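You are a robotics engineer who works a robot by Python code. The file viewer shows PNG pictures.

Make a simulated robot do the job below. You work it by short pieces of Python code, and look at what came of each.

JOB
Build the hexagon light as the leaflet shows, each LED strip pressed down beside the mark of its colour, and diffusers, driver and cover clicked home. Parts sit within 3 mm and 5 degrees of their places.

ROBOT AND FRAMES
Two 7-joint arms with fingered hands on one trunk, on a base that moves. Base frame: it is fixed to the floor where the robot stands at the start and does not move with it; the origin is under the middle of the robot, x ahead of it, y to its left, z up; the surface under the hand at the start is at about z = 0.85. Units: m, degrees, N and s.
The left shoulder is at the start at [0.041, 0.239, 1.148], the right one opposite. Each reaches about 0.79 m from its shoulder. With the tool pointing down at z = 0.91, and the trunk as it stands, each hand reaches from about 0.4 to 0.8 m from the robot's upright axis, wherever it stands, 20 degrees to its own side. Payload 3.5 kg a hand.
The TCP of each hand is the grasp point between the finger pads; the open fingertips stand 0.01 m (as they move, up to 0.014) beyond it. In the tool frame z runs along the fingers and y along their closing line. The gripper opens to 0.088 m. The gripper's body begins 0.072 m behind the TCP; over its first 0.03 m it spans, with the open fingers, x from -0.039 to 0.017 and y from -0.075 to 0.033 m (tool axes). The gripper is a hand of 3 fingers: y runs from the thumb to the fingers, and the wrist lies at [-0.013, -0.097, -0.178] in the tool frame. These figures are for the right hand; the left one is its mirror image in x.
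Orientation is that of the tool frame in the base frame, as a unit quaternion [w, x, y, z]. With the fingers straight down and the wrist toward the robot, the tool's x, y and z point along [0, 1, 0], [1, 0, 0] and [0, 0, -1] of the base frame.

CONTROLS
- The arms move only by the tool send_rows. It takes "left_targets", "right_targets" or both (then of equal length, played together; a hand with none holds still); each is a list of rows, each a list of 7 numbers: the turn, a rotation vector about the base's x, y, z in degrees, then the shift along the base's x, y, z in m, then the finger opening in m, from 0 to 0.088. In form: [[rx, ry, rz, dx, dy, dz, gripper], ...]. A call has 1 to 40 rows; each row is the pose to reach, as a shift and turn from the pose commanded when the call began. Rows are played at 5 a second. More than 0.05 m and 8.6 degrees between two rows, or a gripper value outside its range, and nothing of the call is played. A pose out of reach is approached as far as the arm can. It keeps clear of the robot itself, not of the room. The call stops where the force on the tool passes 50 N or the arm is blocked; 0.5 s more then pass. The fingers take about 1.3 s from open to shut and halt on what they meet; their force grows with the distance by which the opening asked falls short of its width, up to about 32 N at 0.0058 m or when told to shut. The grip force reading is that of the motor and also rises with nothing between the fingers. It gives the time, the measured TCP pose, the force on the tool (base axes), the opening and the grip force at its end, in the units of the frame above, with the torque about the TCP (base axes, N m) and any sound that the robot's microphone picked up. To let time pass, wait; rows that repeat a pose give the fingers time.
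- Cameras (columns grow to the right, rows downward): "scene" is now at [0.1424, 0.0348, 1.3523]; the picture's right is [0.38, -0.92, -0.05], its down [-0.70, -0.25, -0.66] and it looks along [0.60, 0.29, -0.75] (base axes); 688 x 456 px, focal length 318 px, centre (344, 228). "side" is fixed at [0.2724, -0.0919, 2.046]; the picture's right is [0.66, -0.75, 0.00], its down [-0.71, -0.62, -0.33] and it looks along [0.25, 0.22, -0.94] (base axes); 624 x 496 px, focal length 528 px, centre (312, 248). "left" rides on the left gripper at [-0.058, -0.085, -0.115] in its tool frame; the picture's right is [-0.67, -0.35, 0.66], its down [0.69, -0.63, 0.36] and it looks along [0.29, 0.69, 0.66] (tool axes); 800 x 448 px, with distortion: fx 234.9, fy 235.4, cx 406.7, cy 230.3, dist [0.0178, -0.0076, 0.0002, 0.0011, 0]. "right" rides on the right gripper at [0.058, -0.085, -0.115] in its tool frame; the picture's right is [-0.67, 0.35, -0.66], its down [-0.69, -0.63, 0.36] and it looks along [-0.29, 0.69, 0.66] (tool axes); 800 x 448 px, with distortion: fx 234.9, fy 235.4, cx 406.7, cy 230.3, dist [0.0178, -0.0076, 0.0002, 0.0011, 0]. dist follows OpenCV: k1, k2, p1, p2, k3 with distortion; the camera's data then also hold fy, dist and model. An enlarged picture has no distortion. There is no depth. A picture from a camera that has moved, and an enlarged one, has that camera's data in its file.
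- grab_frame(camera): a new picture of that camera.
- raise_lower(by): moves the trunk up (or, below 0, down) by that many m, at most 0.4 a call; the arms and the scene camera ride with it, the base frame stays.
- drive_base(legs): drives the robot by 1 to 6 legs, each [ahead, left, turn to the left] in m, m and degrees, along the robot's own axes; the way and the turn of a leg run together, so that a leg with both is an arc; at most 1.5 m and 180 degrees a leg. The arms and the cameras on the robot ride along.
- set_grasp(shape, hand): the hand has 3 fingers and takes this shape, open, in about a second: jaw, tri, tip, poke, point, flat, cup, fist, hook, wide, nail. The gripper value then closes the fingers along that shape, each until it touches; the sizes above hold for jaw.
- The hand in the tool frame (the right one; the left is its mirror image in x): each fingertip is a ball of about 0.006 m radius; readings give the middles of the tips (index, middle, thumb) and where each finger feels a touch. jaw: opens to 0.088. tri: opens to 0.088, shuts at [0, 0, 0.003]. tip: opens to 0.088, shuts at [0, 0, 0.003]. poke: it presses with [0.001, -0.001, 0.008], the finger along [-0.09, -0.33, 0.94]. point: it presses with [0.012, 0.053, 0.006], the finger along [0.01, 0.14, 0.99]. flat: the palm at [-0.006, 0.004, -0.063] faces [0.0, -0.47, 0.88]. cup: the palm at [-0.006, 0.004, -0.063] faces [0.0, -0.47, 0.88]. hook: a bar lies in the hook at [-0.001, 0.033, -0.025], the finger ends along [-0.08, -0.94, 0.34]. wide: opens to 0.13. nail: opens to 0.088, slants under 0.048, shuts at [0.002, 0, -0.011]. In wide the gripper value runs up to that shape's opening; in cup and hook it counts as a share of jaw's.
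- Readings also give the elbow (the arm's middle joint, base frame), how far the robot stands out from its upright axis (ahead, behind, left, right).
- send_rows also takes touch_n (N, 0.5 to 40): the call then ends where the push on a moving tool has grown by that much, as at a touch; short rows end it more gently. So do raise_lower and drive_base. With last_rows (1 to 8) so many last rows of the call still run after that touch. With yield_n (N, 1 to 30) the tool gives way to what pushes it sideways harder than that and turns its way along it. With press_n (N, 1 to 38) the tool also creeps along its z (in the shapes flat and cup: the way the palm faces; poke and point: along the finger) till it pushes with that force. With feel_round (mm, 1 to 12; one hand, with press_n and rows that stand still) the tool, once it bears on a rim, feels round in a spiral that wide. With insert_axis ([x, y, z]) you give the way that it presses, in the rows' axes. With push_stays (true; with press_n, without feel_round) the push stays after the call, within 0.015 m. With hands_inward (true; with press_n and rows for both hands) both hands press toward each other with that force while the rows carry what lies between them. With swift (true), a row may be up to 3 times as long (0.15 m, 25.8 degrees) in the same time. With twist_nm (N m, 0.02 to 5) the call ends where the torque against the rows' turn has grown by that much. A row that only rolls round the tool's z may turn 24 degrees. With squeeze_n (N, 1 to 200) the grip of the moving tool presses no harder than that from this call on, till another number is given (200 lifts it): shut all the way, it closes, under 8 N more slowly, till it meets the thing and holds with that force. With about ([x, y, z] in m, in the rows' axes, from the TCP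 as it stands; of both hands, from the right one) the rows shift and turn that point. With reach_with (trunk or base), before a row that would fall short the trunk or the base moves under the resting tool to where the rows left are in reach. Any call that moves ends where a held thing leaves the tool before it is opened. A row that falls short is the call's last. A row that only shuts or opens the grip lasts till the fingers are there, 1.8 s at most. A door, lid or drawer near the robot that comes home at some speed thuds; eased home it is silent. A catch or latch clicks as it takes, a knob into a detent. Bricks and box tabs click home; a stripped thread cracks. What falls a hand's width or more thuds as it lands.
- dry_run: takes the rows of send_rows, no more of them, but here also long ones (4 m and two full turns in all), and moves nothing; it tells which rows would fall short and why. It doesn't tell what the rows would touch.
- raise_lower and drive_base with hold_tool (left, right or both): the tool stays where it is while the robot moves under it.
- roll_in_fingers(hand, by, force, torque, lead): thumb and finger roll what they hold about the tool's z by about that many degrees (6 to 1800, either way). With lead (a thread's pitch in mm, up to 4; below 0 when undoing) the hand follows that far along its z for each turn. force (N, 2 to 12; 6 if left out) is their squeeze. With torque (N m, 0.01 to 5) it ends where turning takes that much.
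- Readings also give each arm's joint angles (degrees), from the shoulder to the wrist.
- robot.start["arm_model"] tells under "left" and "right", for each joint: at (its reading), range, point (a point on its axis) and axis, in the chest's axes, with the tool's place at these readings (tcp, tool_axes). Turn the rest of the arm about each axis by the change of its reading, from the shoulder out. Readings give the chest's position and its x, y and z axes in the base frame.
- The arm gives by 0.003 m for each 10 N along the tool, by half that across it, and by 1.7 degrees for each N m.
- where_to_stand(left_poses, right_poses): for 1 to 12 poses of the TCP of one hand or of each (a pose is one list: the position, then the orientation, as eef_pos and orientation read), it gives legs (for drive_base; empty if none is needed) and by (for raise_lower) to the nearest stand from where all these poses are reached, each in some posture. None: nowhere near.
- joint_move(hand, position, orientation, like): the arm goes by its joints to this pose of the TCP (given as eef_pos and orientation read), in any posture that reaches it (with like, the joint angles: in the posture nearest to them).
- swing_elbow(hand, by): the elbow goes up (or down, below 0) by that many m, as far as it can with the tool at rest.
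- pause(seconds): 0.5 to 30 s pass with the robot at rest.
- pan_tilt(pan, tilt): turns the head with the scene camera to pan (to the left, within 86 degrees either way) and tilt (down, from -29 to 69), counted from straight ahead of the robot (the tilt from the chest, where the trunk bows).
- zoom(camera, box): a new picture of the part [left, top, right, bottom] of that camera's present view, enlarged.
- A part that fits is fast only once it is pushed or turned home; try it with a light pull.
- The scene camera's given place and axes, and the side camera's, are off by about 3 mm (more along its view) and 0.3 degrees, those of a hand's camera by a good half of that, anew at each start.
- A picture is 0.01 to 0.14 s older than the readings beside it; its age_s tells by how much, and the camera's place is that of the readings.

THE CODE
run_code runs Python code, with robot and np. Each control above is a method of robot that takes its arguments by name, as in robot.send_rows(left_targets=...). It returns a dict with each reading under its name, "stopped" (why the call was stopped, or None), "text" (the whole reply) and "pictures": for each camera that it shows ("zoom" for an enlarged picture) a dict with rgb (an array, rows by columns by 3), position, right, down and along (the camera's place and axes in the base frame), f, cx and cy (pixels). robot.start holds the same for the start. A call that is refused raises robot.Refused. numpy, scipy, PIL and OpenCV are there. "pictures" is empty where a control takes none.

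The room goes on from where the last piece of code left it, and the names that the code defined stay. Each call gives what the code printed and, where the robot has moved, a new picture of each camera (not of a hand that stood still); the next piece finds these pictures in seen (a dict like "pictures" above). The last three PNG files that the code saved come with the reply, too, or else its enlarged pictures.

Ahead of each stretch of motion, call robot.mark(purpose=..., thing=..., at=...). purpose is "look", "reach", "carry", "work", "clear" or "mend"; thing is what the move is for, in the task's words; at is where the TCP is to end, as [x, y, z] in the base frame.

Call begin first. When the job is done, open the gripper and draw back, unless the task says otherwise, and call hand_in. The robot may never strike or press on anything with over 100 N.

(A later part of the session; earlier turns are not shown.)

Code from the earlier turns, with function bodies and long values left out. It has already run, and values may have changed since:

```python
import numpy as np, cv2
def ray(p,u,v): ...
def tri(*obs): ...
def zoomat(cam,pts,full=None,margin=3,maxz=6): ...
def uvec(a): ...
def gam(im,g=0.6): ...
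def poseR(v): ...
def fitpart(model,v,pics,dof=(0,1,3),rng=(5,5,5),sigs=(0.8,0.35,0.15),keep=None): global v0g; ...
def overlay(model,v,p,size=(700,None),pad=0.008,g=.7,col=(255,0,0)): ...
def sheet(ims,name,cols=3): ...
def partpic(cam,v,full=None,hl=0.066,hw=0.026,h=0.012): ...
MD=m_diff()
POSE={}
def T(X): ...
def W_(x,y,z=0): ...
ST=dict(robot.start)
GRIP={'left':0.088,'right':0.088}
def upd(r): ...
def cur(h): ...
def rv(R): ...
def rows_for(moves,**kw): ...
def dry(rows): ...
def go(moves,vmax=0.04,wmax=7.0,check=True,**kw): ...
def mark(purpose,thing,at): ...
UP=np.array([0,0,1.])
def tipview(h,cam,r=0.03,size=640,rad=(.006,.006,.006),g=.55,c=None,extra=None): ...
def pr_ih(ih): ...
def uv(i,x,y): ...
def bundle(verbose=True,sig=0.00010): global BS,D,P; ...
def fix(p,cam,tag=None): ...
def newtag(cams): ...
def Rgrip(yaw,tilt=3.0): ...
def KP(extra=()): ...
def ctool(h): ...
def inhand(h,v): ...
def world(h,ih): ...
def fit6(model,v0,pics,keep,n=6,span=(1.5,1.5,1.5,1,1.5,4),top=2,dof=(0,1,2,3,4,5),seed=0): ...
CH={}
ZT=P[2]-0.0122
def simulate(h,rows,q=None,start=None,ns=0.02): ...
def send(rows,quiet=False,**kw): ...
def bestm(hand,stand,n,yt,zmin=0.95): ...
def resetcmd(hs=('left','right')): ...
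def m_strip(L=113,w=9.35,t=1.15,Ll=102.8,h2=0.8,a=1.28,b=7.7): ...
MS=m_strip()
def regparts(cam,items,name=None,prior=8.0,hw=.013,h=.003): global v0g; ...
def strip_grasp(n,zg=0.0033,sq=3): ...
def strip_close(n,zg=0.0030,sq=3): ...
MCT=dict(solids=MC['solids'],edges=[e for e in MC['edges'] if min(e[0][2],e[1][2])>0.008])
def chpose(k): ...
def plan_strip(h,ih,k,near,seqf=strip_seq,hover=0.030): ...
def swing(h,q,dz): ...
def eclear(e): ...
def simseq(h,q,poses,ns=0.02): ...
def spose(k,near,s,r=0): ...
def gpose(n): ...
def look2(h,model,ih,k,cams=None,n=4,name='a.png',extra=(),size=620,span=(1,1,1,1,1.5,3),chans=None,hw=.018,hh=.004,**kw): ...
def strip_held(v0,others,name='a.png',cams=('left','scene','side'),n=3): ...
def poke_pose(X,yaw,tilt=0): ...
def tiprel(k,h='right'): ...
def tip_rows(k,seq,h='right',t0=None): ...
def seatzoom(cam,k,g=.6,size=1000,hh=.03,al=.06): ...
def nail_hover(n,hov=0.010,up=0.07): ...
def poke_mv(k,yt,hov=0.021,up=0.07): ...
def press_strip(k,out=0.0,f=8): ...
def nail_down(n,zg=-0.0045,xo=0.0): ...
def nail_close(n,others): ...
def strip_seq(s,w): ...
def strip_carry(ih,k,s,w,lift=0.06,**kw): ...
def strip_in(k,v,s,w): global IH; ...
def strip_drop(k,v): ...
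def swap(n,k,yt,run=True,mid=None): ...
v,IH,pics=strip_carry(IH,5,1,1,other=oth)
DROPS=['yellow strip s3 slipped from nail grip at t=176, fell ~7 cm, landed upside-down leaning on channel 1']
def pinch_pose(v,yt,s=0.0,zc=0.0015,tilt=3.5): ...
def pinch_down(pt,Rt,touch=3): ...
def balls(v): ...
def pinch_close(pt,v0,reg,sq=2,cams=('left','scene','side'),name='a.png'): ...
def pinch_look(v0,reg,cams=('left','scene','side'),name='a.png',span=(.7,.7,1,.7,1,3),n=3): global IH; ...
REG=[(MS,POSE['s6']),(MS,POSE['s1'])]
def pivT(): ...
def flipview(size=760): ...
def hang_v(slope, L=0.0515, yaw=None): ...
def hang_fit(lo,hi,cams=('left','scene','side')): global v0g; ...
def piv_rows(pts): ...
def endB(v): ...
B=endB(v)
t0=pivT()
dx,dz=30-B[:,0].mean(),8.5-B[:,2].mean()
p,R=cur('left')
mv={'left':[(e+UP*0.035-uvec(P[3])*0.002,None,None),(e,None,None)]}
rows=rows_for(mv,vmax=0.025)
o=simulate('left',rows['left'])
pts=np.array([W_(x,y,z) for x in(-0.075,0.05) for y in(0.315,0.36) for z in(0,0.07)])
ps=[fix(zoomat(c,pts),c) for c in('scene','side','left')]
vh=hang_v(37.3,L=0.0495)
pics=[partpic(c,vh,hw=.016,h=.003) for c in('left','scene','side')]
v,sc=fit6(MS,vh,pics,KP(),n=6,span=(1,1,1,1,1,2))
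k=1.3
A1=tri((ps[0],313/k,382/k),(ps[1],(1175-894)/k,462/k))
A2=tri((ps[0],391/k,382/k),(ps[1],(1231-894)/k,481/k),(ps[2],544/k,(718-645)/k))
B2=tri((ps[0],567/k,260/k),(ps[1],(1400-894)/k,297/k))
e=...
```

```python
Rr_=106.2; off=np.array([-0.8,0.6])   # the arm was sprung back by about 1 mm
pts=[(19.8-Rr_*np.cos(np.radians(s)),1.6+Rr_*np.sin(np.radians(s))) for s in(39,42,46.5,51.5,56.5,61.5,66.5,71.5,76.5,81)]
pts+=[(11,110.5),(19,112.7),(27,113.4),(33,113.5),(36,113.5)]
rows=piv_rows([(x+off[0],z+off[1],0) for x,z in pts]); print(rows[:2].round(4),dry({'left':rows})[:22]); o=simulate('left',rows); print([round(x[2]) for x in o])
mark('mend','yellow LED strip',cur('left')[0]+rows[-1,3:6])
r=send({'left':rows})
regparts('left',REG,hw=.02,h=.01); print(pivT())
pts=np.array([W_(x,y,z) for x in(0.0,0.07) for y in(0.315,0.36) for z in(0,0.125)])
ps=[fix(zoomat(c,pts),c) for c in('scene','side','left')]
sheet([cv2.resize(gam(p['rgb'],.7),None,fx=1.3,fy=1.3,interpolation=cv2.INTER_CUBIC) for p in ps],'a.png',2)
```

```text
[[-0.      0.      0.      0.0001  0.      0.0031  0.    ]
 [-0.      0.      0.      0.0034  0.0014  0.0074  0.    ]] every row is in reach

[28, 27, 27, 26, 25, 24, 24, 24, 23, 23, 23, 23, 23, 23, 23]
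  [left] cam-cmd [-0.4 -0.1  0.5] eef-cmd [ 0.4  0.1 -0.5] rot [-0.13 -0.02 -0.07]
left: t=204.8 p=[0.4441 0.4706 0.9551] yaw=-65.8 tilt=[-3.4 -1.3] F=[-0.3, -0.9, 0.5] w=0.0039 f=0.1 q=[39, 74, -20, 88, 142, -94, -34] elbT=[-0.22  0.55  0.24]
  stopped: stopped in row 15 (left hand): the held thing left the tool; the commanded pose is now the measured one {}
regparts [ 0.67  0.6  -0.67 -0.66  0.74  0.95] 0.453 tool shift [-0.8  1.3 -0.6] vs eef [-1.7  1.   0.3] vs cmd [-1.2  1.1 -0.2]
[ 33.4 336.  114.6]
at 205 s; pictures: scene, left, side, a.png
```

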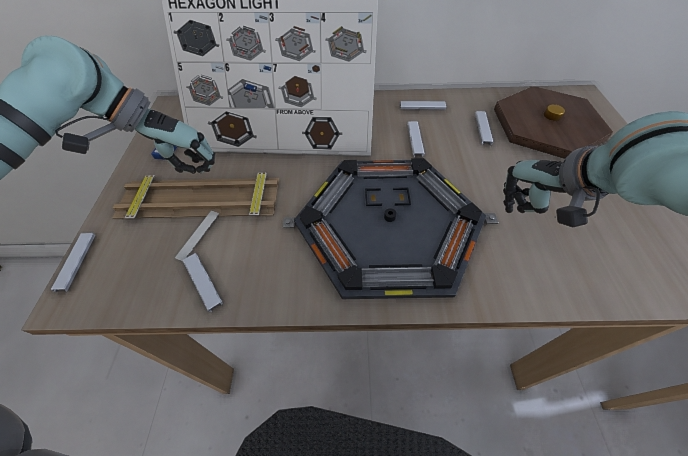

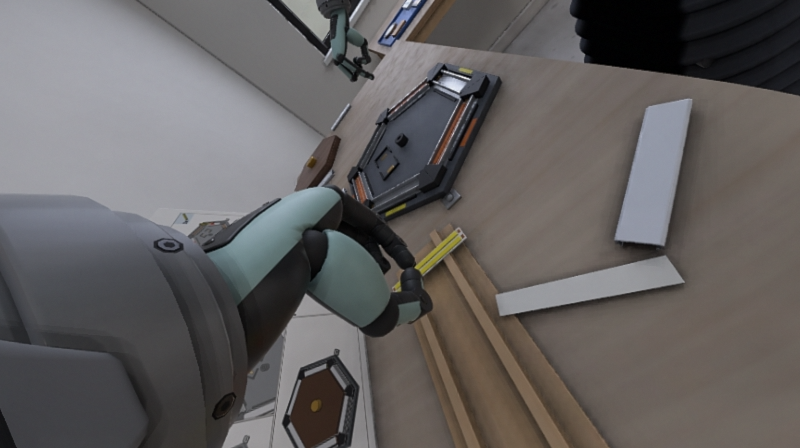

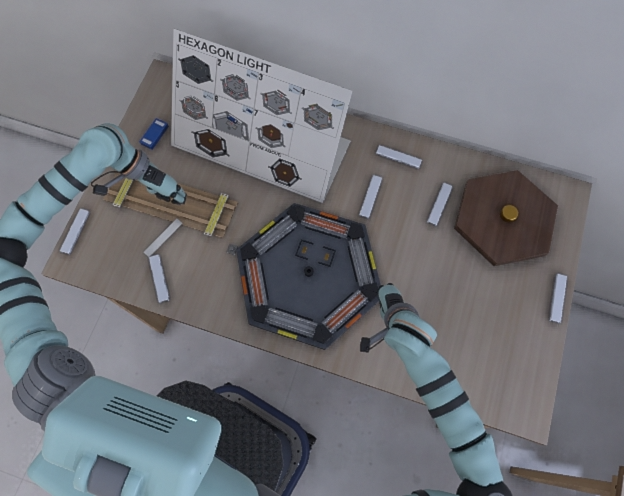

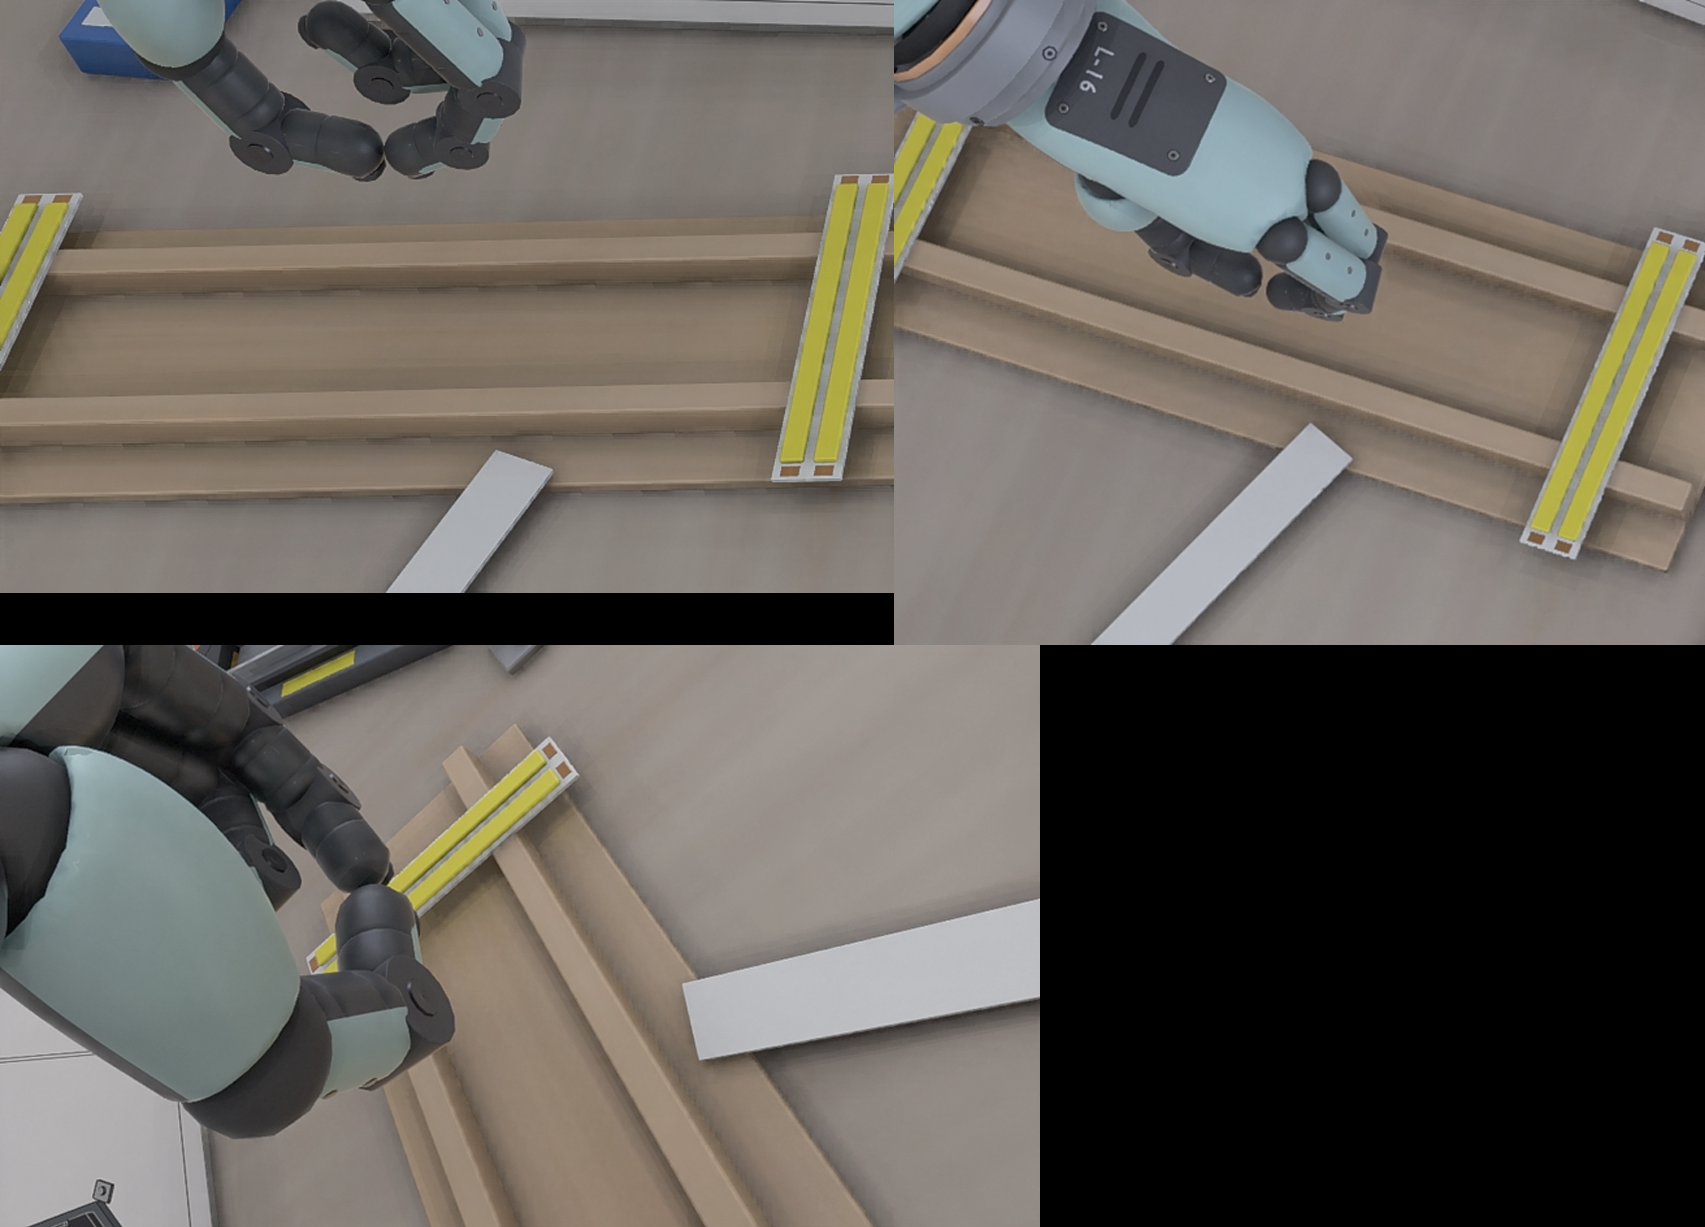

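```python
DROPS.append('same strip twisted out of the pinch while being turned over (t=204) and fell back on the table, white up')
pts=np.array([W_(x,y,z) for x in(-0.10,0.04) for y in(0.31,0.40) for z in(0,0.01)])
ps=[fix(zoomat(c,pts),c) for c in('scene','side')]
def onplane(p,u,v_,z):
    o,d=ray(p,u,v_); return o+d*(z-o[2])/d[2]
f0=robot.grab_frame(camera='scene')['pictures']['scene']; f0=fix(f0,'scene')
a=onplane(f0,215,212.5,ZT+0.006); b=onplane(f0,180,259,ZT+0.0025); ex=(a-b)/np.linalg.norm(a-b); print(T(a),T(b),np.linalg.norm(a-b))
v0=np.r_[(a+b)/2,np.degrees(np.arctan2(ex[1],ex[0])),-2,180]
pics=[partpic(c,v0,hw=.018,h=.003) for c in('scene','side','left')]
vF,sc=fitpart(MS,v0,pics,dof=(0,1,3),rng=(4,4,4),keep=KP())
vF,sc=fit6(MS,vF,pics,KP(),n=4,span=(.7,.7,.7,.5,.7,2)); print(sc,T(vF[:3])*1000,vF[3:]-[P[3],0,0])
R=poseR(vF); print(np.array([T(vF[:3]+R@[x,y,0])*1000 for x in(.0565,-.0565) for y in(-.0093,.0093)]))
sheet([overlay(MS,vF,p,(620,),pad=.02) for p in pics],'a.png')
old=POSE['d5'].copy(); pics=[partpic(c,old) for c in('scene','side','left')]
vd,sc=fitpart(MD,old,pics,dof=(0,1,3),rng=(4,4,3),keep=KP()); print('d5',sc,(vd-old)*[1000,1000,1000,1,1,1])
```

```text
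[0.0261 0.3406 0.006 ] [-0.0764  0.3815  0.0025] 0.1103424767340836
0.4860217251022374 [-25.7 361.7   5.1] [-22.2834  -2.1346 180.5532]
[[ 30.1 348.9   7.3]
 [ 23.  331.7   7.1]
 [-74.4 391.8   3.1]
 [-81.5 374.5   2.9]]
d5 0.3439133626167588 [-0.1557 -0.1115  0.     -0.0673  0.      0.    ]
at 205 s; pictures: a.png
```

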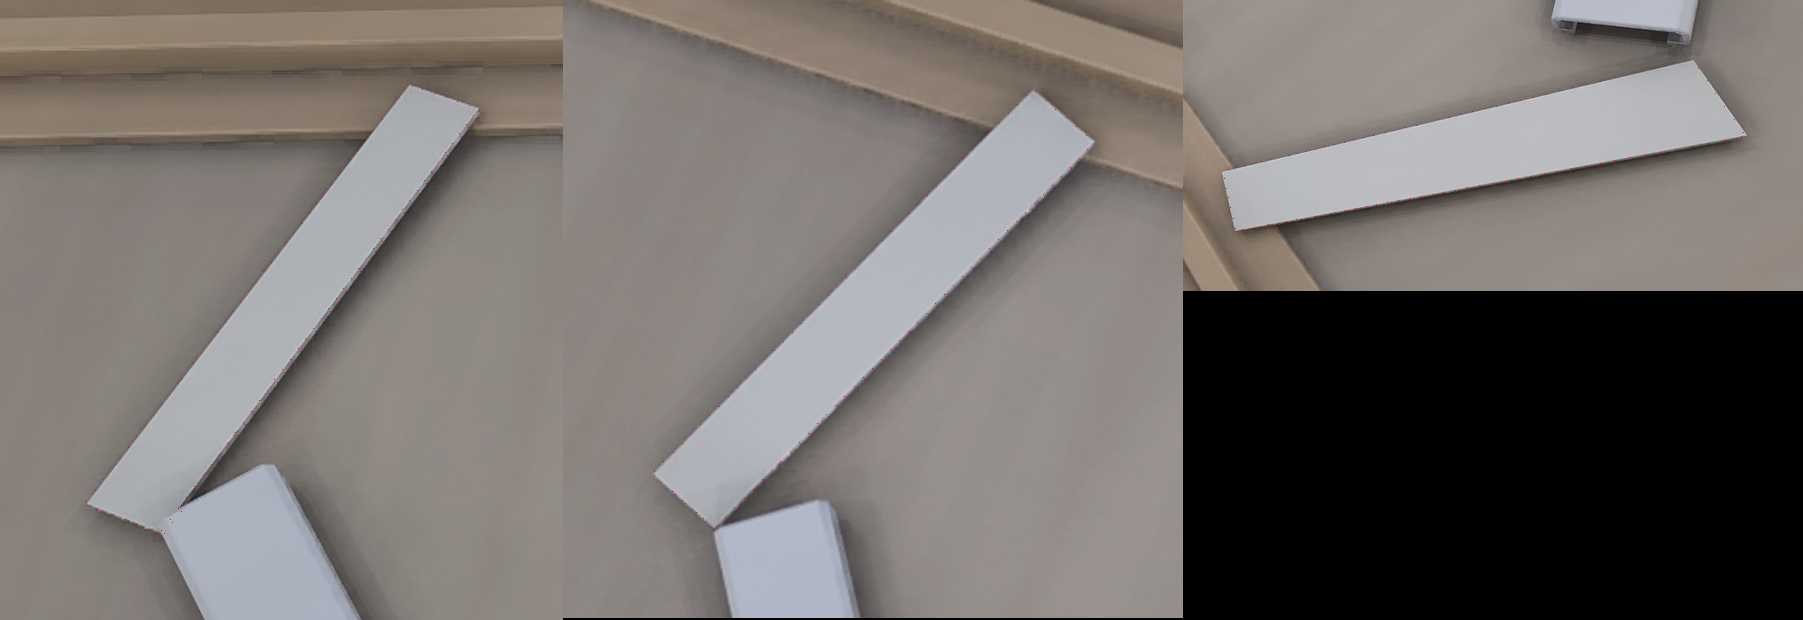

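```python
resetcmd()
R_=poseR(vF); gp=vF[:3]+R_[:,0]*(0.0565-0.021); Rt=Rgrip(vF[3]-90,3.0)
mark('mend','yellow LED strip',gp)
r=upd(robot.set_grasp(shape='tip',hand='left')); GRIP['left']=0.088; print(r['text'][:700])
pt=gp+UP*0.003; p,R=cur('left'); off=p-ctool('left')[0]
mv={'left':[(pt+off+UP*0.05,Rt,0.026),(pt+off+UP*0.018,None,None)]}
rows=rows_for(mv); o=simulate('left',rows['left']); print(len(o),[round(x[2]) for x in o],o[-1][0].round(),o[-1][3].round(2))
r=go(mv); print(ST['left_fingertips'])
sheet([tipview('left',cam,r=0.035,size=800) for cam in ('scene','left','side')],'a.png',2)
```

```text
time_s: 205.8
left_eef_pos: [0.4443, 0.4707, 0.9551]
left_orientation: [0.031, 0.977, 0.209, 0.005]
left_wrist_force: [-0.6, -0.5, 0.3]
left_torque: [0.0, 0.0, 0.04]
left_width: 0.0769
left_finger_force: 0.0
left_shape: tip
left_fingertips: [[-0.0003, 0.0468, 0.0015], [0.0083, -0.0029, -0.0393], [-0.0007, -0.0484, 0.0021]]
left_joint angles: [39.3, 74.3, -20.6, 88.1, 141.8, -94.3, -33.6]
left_elbow: [0.1243, 0.5687, 1.0892]
right_eef_pos: [0.5711, -0.0363, 0.9368]
right_orientation: [0.001, 0.374, 0.927, -0.003]
right_wrist_force: [0.1, 0.2, 0.5]
right_torque: [-0.02, -0.02, 0.01]
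right_width: 0.0002
right_finger_force: 0.1
right_shape: poke
right_fingertips: [[0.0019, -0.0002, 0.0021], [-0.
8 [22, 20, 18, 16, 16, 17, 18, 18] [  37.   66.  -23.   80.  146. -111.  -52.] [-0.21  0.53  0.2 ]
  [left] cam-cmd [-0.4  0.3 -1.4] eef-cmd [-0.4  0.3 -1.8] rot [-0.1   0.17 -0.32]
left: t=208.1 p=[0.411  0.4731 0.8773] yaw=-89.8 tilt=[-3.1  0.1] F=[-0.6, -0.3, 0.1] w=0.0265 f=0.1 q=[37, 67, -24, 81, 147, -110, -52] elbT=[-0.22  0.53  0.2 ]
[[0.0003, 0.0185, 0.0042], [0.008, -0.0026, -0.0403], [0.0003, -0.0208, 0.003]]
at 208 s; pictures: scene, left, side, a.png
```

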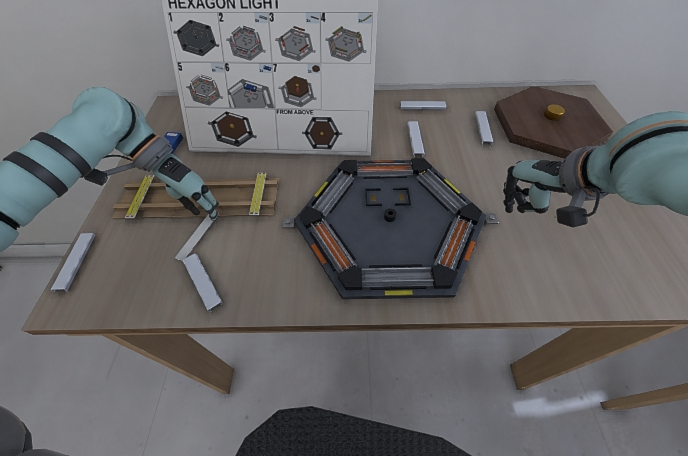

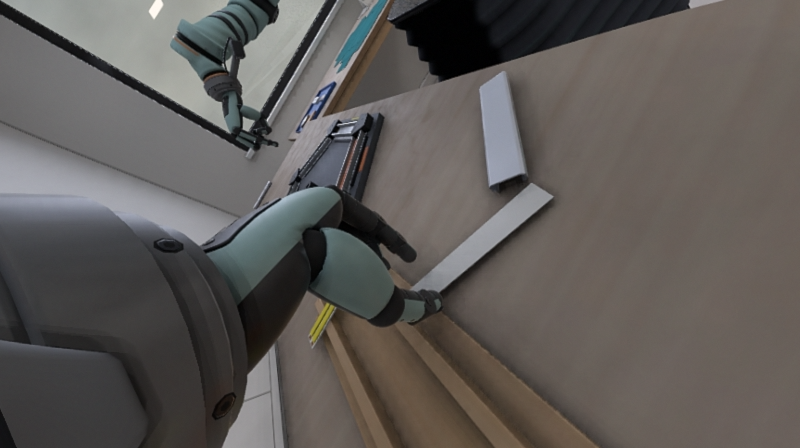

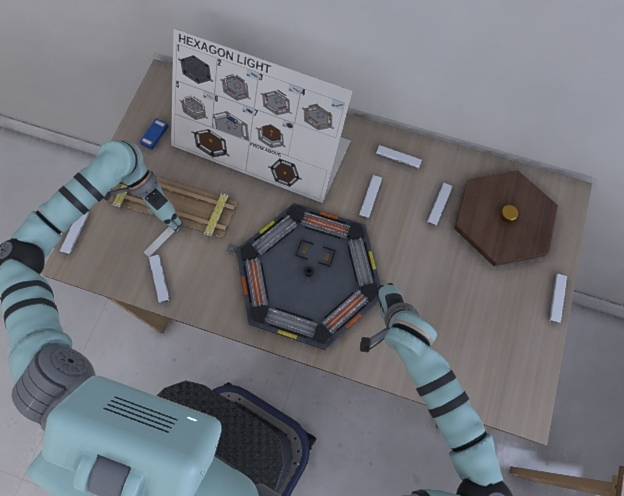

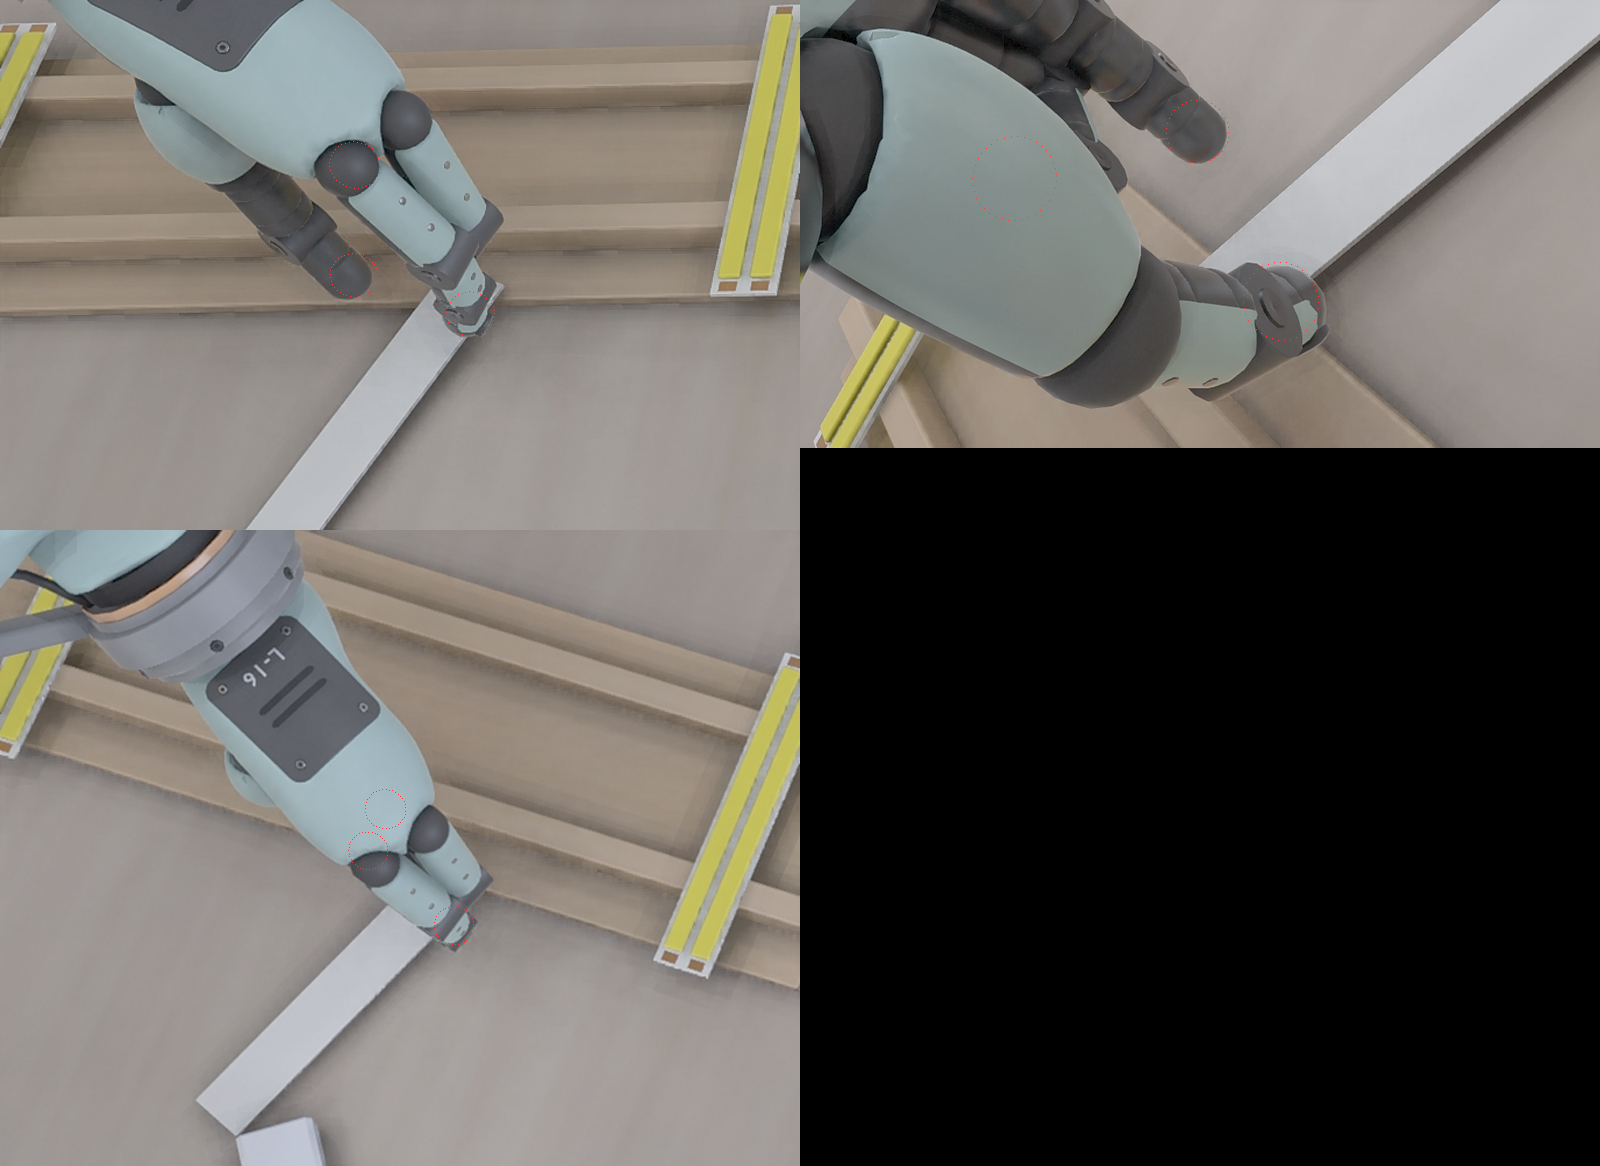

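```python
PIN=np.array([0.0,-0.0006,0.003])
regparts('left',[(MS,vF),(MD,POSE['d5']),(MS,POSE['s1'])],hw=.02,h=.012)
pt,Rt=pinch_pose(vF,-112,s=0.0565-0.0235,zc=0.0,tilt=1.0); pt[2]=ZT+0.0065+0.003
print(T(pt)*1000)
h='left'; p,R=ctool(h); d=pt-p; w=rv(Rt@R.T); g=GRIP[h]; print(d*1000,w)
rows=[np.r_[w*min(1,f*2),d[:2]*min(1,f*2),d[2]*f,g] for f in(.2,.5,.78,.92,1.0,1.06,1.11)]
r=send({h:np.array(rows)},touch_n=2)
regparts('left',[(MS,vF),(MD,POSE['d5']),(MS,POSE['s1'])],hw=.02,h=.012); print((pt-ctool('left')[0])*1000,balls(vF),ST['left_fingertips'])
sheet([tipview('left',cam,r=0.025,size=800) for cam in ('scene','left')],'a.png',2)
```

```text
regparts [ 1.82 -0.47 -0.04 -0.2   0.31  0.49] 0.384 tool shift [-1.6  0.5 -1.1] vs eef [-1.5  0.5 -0.7] vs cmd [-1.9  0.8 -2.5]
[  4.6 348.7   9.5]
[ -1.2528  -0.0577 -16.0437] [ 2.1169 -0.1377  0.4504]
  [left] cam-cmd [-1.2 -1.3 -0.5] eef-cmd [ 0.1 -0.4 -0.7] rot [ 0.02  0.2  -0.15]
left: t=210.2 p=[0.4102 0.4723 0.8606] yaw=-89.3 tilt=[-0.8 -0. ] F=[0.4, -0.1, 0.7] w=0.025 f=0.0 q=[36, 66, -24, 82, 142, -108, -53] elbT=[-0.22  0.53  0.2 ]
  stopped: stopped in row 7 (left hand): the force on the tool changed by as much as was asked; the commanded pose now li {}
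regparts [ 1.25  0.91 -1.27  0.06 -0.05  0.46] 0.387 tool shift [-0.6  1.8 -0.3] vs eef [-1.8  0.9 -0.1] vs cmd [-1.7  0.5 -0.8]
[-0.2079  0.2782  0.0663] [[33.2, 20.0, -0.1], [33.2, -19.2, -0.7]] [[-0.0001, 0.0191, 0.0035], [0.0071, -0.0031, -0.0394], [0.0, -0.0201, 0.0019]]
at 210 s; pictures: scene, left, side, a.png
```

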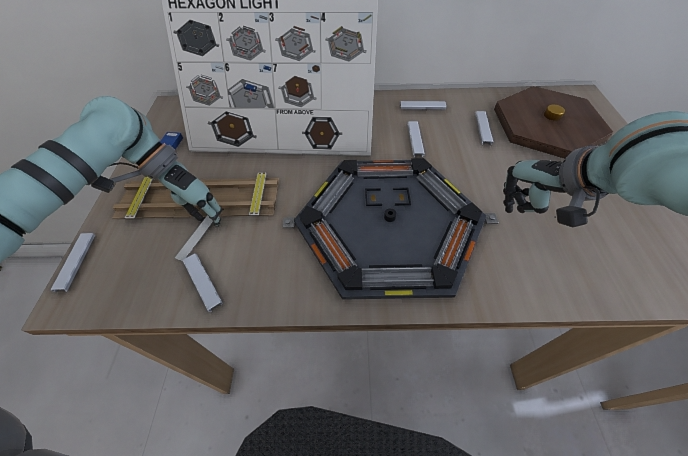

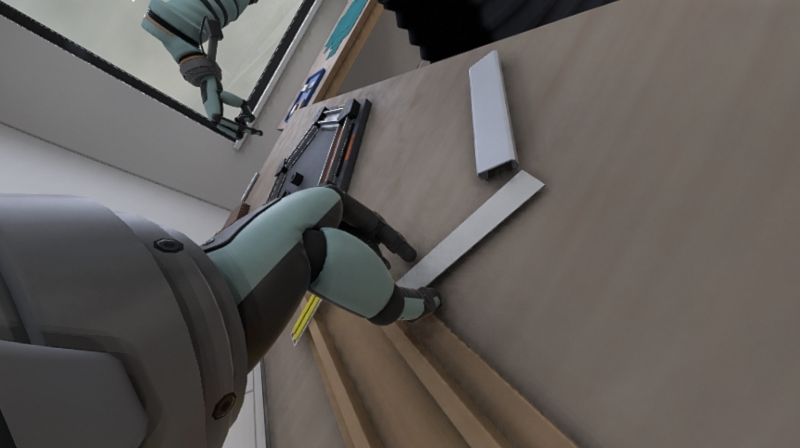

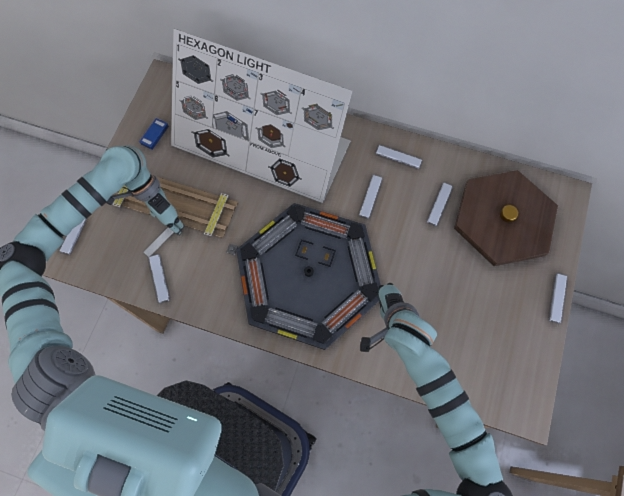

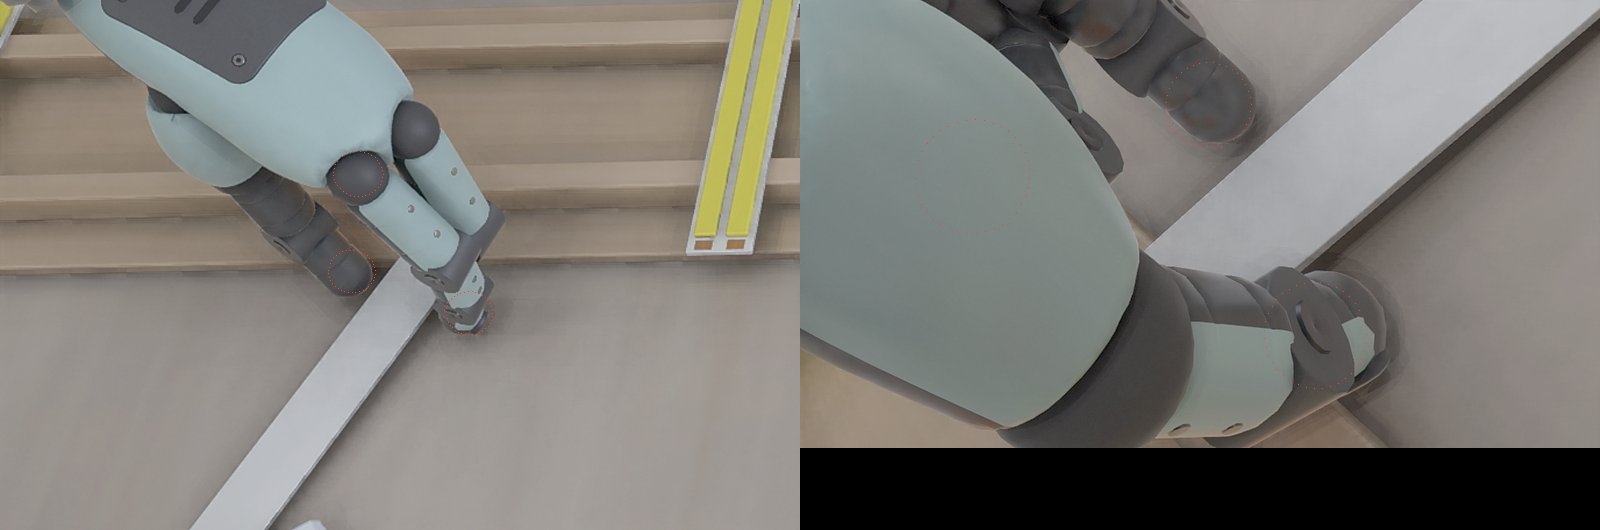

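```python
PV=np.array([0.0,-0.0006,0.003])
r=send({'left':np.array([np.r_[0,0,0,0,0,0,0.0]])},squeeze_n=2); print(ST['left_fingertips'])
if r.get('left_touch') and r['left_touch'][0] and r['left_touch'][2]:
    t0=pivT(); print(t0); dy=P[3]-vF[3]
    pts=[(0,0,3,0),(0.02,0,9,0),(0.05,0,14.5,0),(0.14,0.05,17.5,0),(0.3,0.22,18,0),(0.5,0.45,18,0),(0.7,0.68,18,0),(0.87,0.87,18,0),(0.97,0.97,17.8,0),(1,1,17.6,0)]
    dv=W_(0.063,0.335)-W_(t0[0]/1000,t0[1]/1000)
    rows=np.array([np.r_[0,0,dy*b,dv[:2]*a,z/1000,0.0] for a,b,z,_ in pts]); print(dry({'left':rows})[:22])
    mark('mend','yellow LED strip',cur('left')[0]+rows[-1,3:6])
    r=send({'left':rows}); print(ST['left_fingertips'])
    regparts('left',REG,hw=.02,h=.01); print(pivT())
    p,R=ctool('left'); pv=p+R@PV; a=np.radians(13.4); ex=uvec(P[3])*np.cos(a)+UP*np.sin(a)
    v0=np.r_[pv-ex*0.033,P[3],-13.4,180]
    v=pinch_look(v0,REG,span=(1,1,1,1.5,3,3),n=6)
```

```text
[left] cam-cmd [-1.  -1.4 -0.6] eef-cmd [ 0.2 -0.4 -0.8] rot [ 0.01  0.2  -0.15]
left: t=211.3 p=[0.4103 0.4723 0.8605] yaw=-89.3 tilt=[-0.9 -0. ] F=[0.0, 0.2, 1.5] w=0.0137 f=2.0 q=[36, 66, -24, 82, 142, -108, -53] elbT=[-0.22  0.53  0.19]
  stopped:  {'left_mean force': [0.02, -0.18, 0.62], 'left_touch': [[0.0003, 0.0091, 0.0052], None, [-0.0007, -0.0112, 0.0061]], 'right_mean force': [-0.16, -0.08, -0.22]}
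[[-0.0012, 0.0128, 0.004], [0.0069, -0.0027, -0.0404], [-0.0001, -0.015, 0.0026]]
[  3.7 350.8  19.7]
every row is in reach

  [left] cam-cmd [-0.9 -0.3  0.1] eef-cmd [ 0.9  0.3 -0.1] rot [-0.11  0.1   0.01]
left: t=212.4 p=[0.4132 0.4739 0.8696] yaw=-89.3 tilt=[-0.9 -0. ] F=[-0.3, 0.0, 0.4] w=0.0031 f=0.1 q=[37, 67, -25, 82, 144, -108, -52] elbT=[-0.22  0.53  0.2 ]
  stopped: stopped in row 4 (left hand): the held thing left the tool; the commanded pose is now the measured one {}
[[-0.0011, 0.0081, 0.0042], [0.0064, -0.0025, -0.0402], [0.0003, -0.0103, 0.0022]]
Traceback (most recent call last):
  File "code127", line 10, in <module>
    regparts('left',REG,hw=.02,h=.01); print(pivT())
    ~~~~~~~~^^^^^^^^^^^^^^^^^^^^^^^^^
  File "code70", line 28, in regparts
    for s in(1.0,.45): r=minimize(f,x,args=(s,),method='Nelder-Mead',options=dict(initial_simplex=x+np.vstack([np.zeros(6),np.eye(6)*s]),xatol=.02,fatol=.01)); x=r.x
                         ~~~~~~~~^^^^^^^^^^^^^^^^^^^^^^^^^^^^^^^^^^^^^^^^^^^^^^^^^^^^^^^^^^^^^^^^^^^^^^^^^^^^^^^^^^^^^^^^^^^^^^^^^^^^^^^^^^^^^^^^^^^^^^^^^^^^^
  File "code70", line 21, in f
    d=x*np.r_[[.001]*3,[.004]*3]; t,R=corr_pose(data[0][0]['raw'],D[cam]+d); S=0
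                                                ~~~~^^^
IndexError: list index out of range
at 212 s; pictures: scene, left, side, 2464_zoom.png, 2465_zoom.png
```

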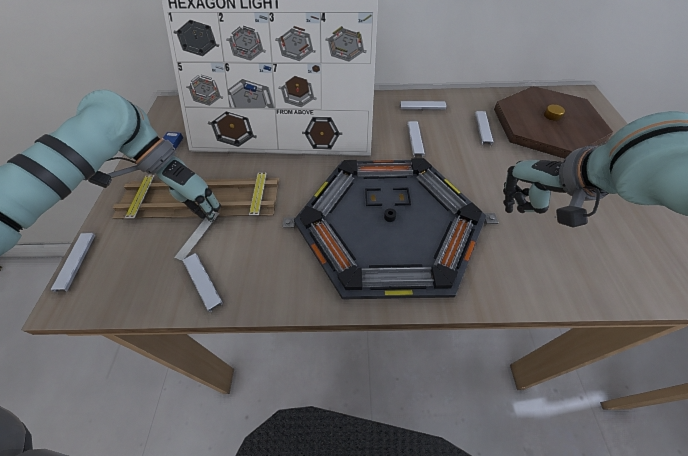

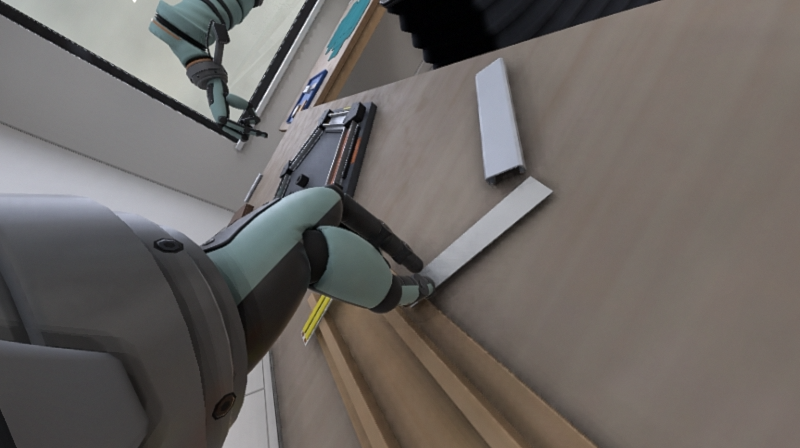

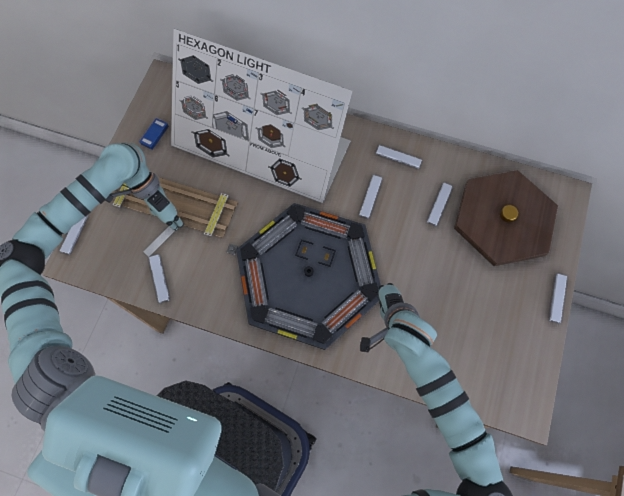

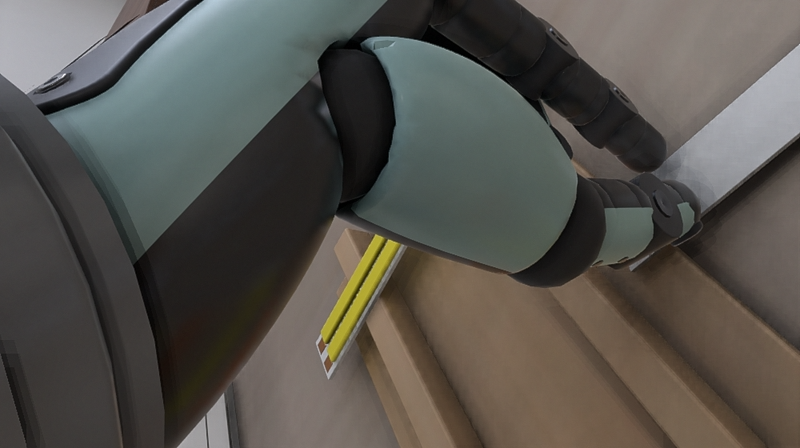

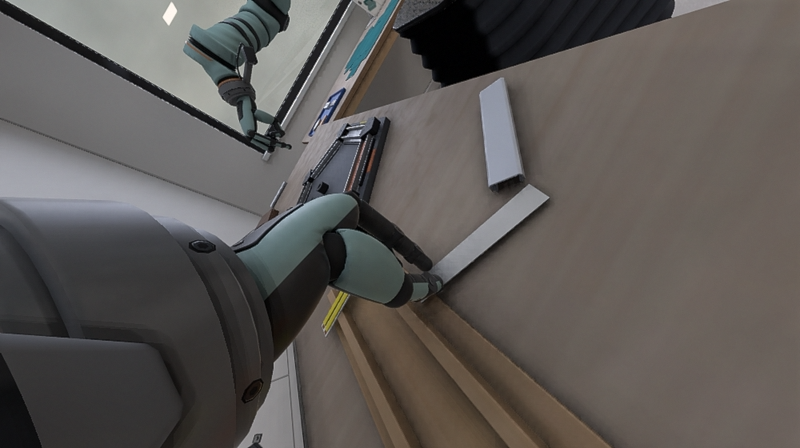

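```python
resetcmd()
pics=[partpic(c,vF,hw=.018,h=.003) for c in('scene','side')]
v_,sc=fitpart(MS,vF,pics,dof=(0,1,3),rng=(3,3,2.4),keep=KP(),sigs=(.6,.4,.2,.13)); print(sc,(v_-vF)*[1000,1000,1000,1,1,1]); vF=v_
newtag(['left']); Rt=Rgrip(vF[3]-90,1.5); gp=np.r_[vF[:2],ZT+0.003]+Rt[:,1]*0.0010-Rt[:,0]*0.0005
p,R=cur('left'); mark('mend','yellow LED strip',gp)
r=go({'left':[(p+UP*0.012,None,0.02),(gp+UP*0.027,Rt,0.045)]},vmax=0.025)
r=upd(robot.set_grasp(shape='nail',hand='left')); GRIP['left']=0.088
p,R=cur('left')
r=send({'left':np.array([np.r_[0,0,0,0,0,-z,g] for z,g in((0.001,0.06),(0.004,0.04),(0.010,0.027),(0.014,0.027))])}); print(ST['left_fingertips'])
regparts('left',[(MS,vF),(MD,POSE['d5'])],hw=.02,h=.012); print(pr_ih(inhand('left',vF)),T(ctool('left')[0])*1000)
sheet([tipview('left',cam,r=0.03,size=800) for cam in ('scene','left')],'a.png',2)
```

```text
0.47870602037946103 [ 0.4709  0.5432  0.     -0.6302  0.      0.    ]
  [left] cam-cmd [ 0.1 -1.4  1.5] eef-cmd [ 1.8 -0.3  0.4] rot [ 0.17  0.12 -0.14]
left: t=214.3 p=[0.3753 0.4725 0.8817] yaw=-90.2 tilt=[-1.4  0.1] F=[0.8, 0.2, -0.2] w=0.0424 f=0.0 q=[30, 73, -21, 91, 147, -106, -53] elbT=[-0.24  0.56  0.22]
  [left] cam-cmd [-1.9 -1.   0.2] eef-cmd [ 0.6 -1.  -0.4] rot [ 0.08  0.19 -0.23]
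left: t=216.8 p=[0.3741 0.4718 0.8669] yaw=-90.1 tilt=[-1.5  0.2] F=[-0.3, 0.1, -0.9] w=0.0327 f=0.1 q=[28, 72, -21, 90, 145, -105, -54] elbT=[-0.24  0.56  0.21]
[[-0.0014, 0.0205, -0.0098], [0.0064, -0.0025, -0.0402], [-0.0001, -0.0223, -0.0109]]
regparts [ 0.14  1.1   0.1  -0.47 -0.08  0.47] 0.389 tool shift [ 1.   0.8 -0.6] vs eef [-1.6  0.8  0. ] vs cmd [-1.  -0.2 -0.4]
in hand: [ 3.25 -2.01 10.68] mm, turn [-177.97    0.3     3.57] [-28.7 361.7  15.8]
at 217 s; pictures: scene, left, side, a.png
```

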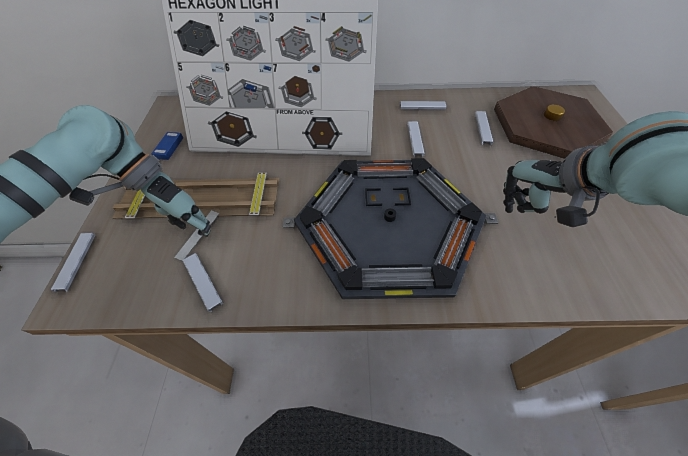

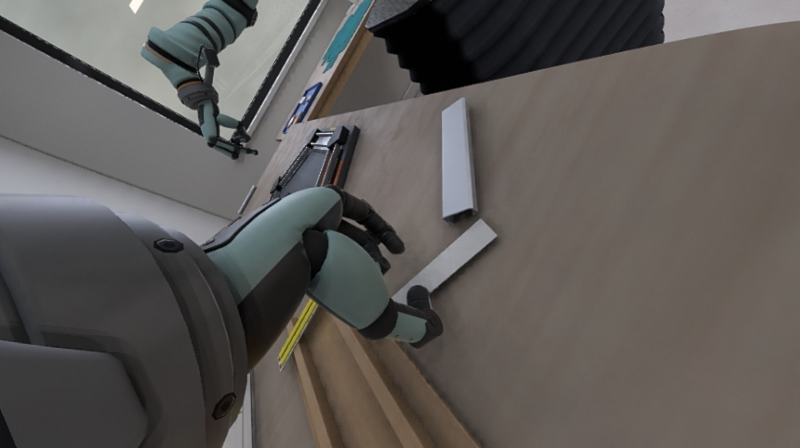

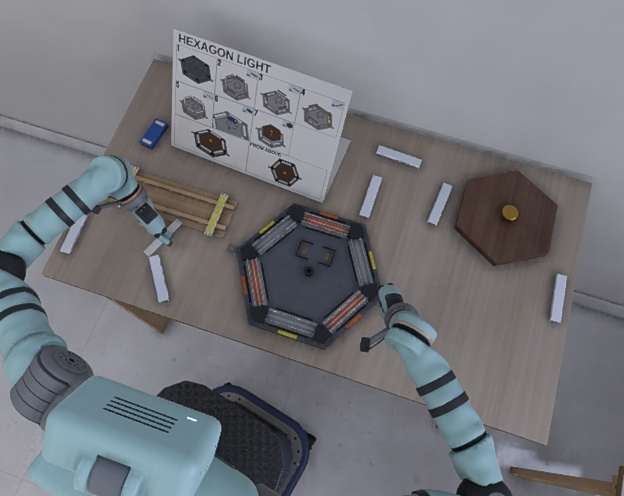

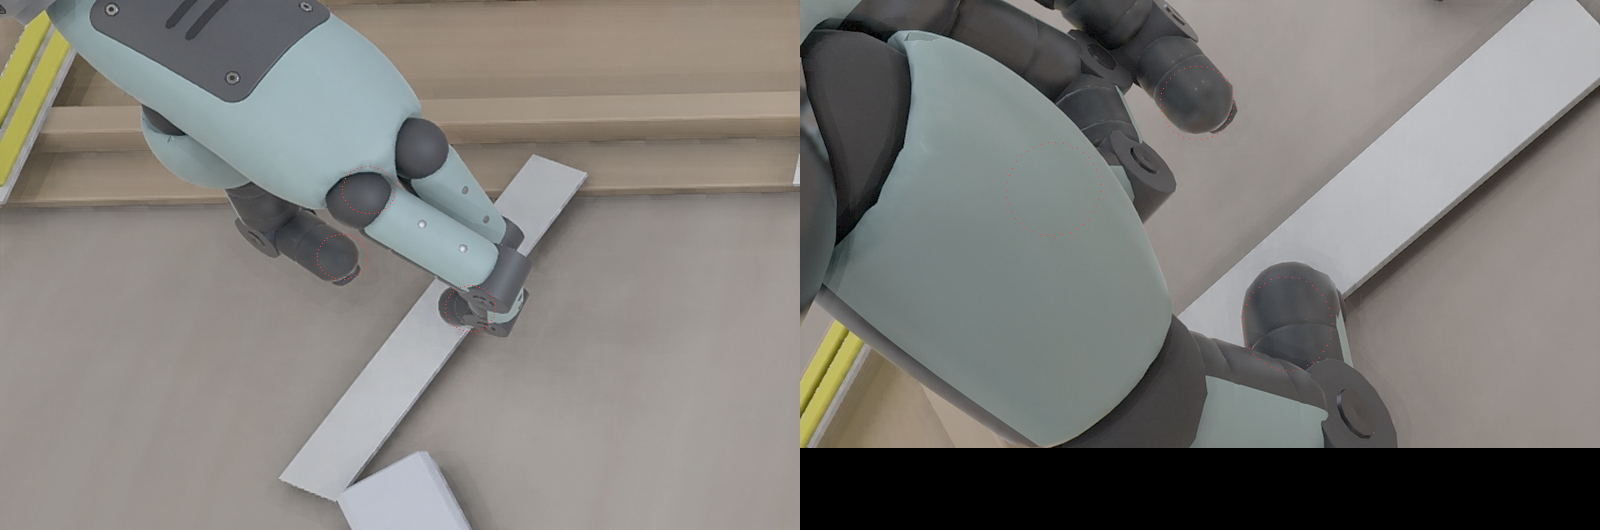

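```python
h='left'; p,R=ctool(h); Rt=Rgrip(vF[3]-90,1.5); pt=np.r_[vF[:2],ZT-0.0032]+Rt[:,1]*[1,1,0]*0.0012-Rt[:,0]*0.0003; d=pt-p; w=rv(Rt@R.T); print(d*1000,w)
rows=[np.r_[w*min(1,f*2),d[:2]*min(1,f*2),d[2]*f,0.027] for f in(.2,.45,.7,.88,.97,1.04,1.1,1.16)]
r=send({h:np.array(rows)},touch_n=2.5)
regparts('left',[(MS,vF),(MD,POSE['d5'])],hw=.02,h=.012); print(pr_ih(inhand('left',vF)),T(ctool('left')[0])*1000,balls(vF))
if r['stopped']:
    r=send({h:np.array([np.r_[0,0,0,0,0,0,0.0]])},squeeze_n=5); print(ST['left_fingertips'])
    v=pinch_look(vF,[(MS,vF),(MD,POSE['d5'])]); print(pr_ih(IH))
```

```text
[  2.9303   0.5252 -19.0383] [-0.0609 -0.1646  0.2135]
  [left] cam-cmd [-0.8 -0.5  0.7] eef-cmd [ 1.1 -2.1  0.6] rot [ 0.3  -0.14  0.15]
left: t=218.7 p=[0.3775 0.4712 0.8459] yaw=-89.7 tilt=[-1.3 -0.2] F=[-0.1, 0.8, -0.1] w=0.0275 f=0.1 q=[28, 69, -21, 88, 142, -104, -56] elbT=[-0.24  0.55  0.19]
regparts [ 0.57  1.32  0.88  1.18 -0.06  0.26] 0.401 tool shift [ 0.4 -0.2 -1.2] vs eef [-1.5  1.4 -1.1] vs cmd [-0.4 -0.7 -0.5]
in hand: [ -0.22  -1.41 -11.47] mm, turn [-177.88   -0.27    3.05] [-25.5 360.4  -6.3] [[-1.2, 22.0, 0.8], [-1.1, -18.7, 0.1]]
at 219 s; pictures: scene, left, side, 2503_zoom.png, 2504_zoom.png
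```

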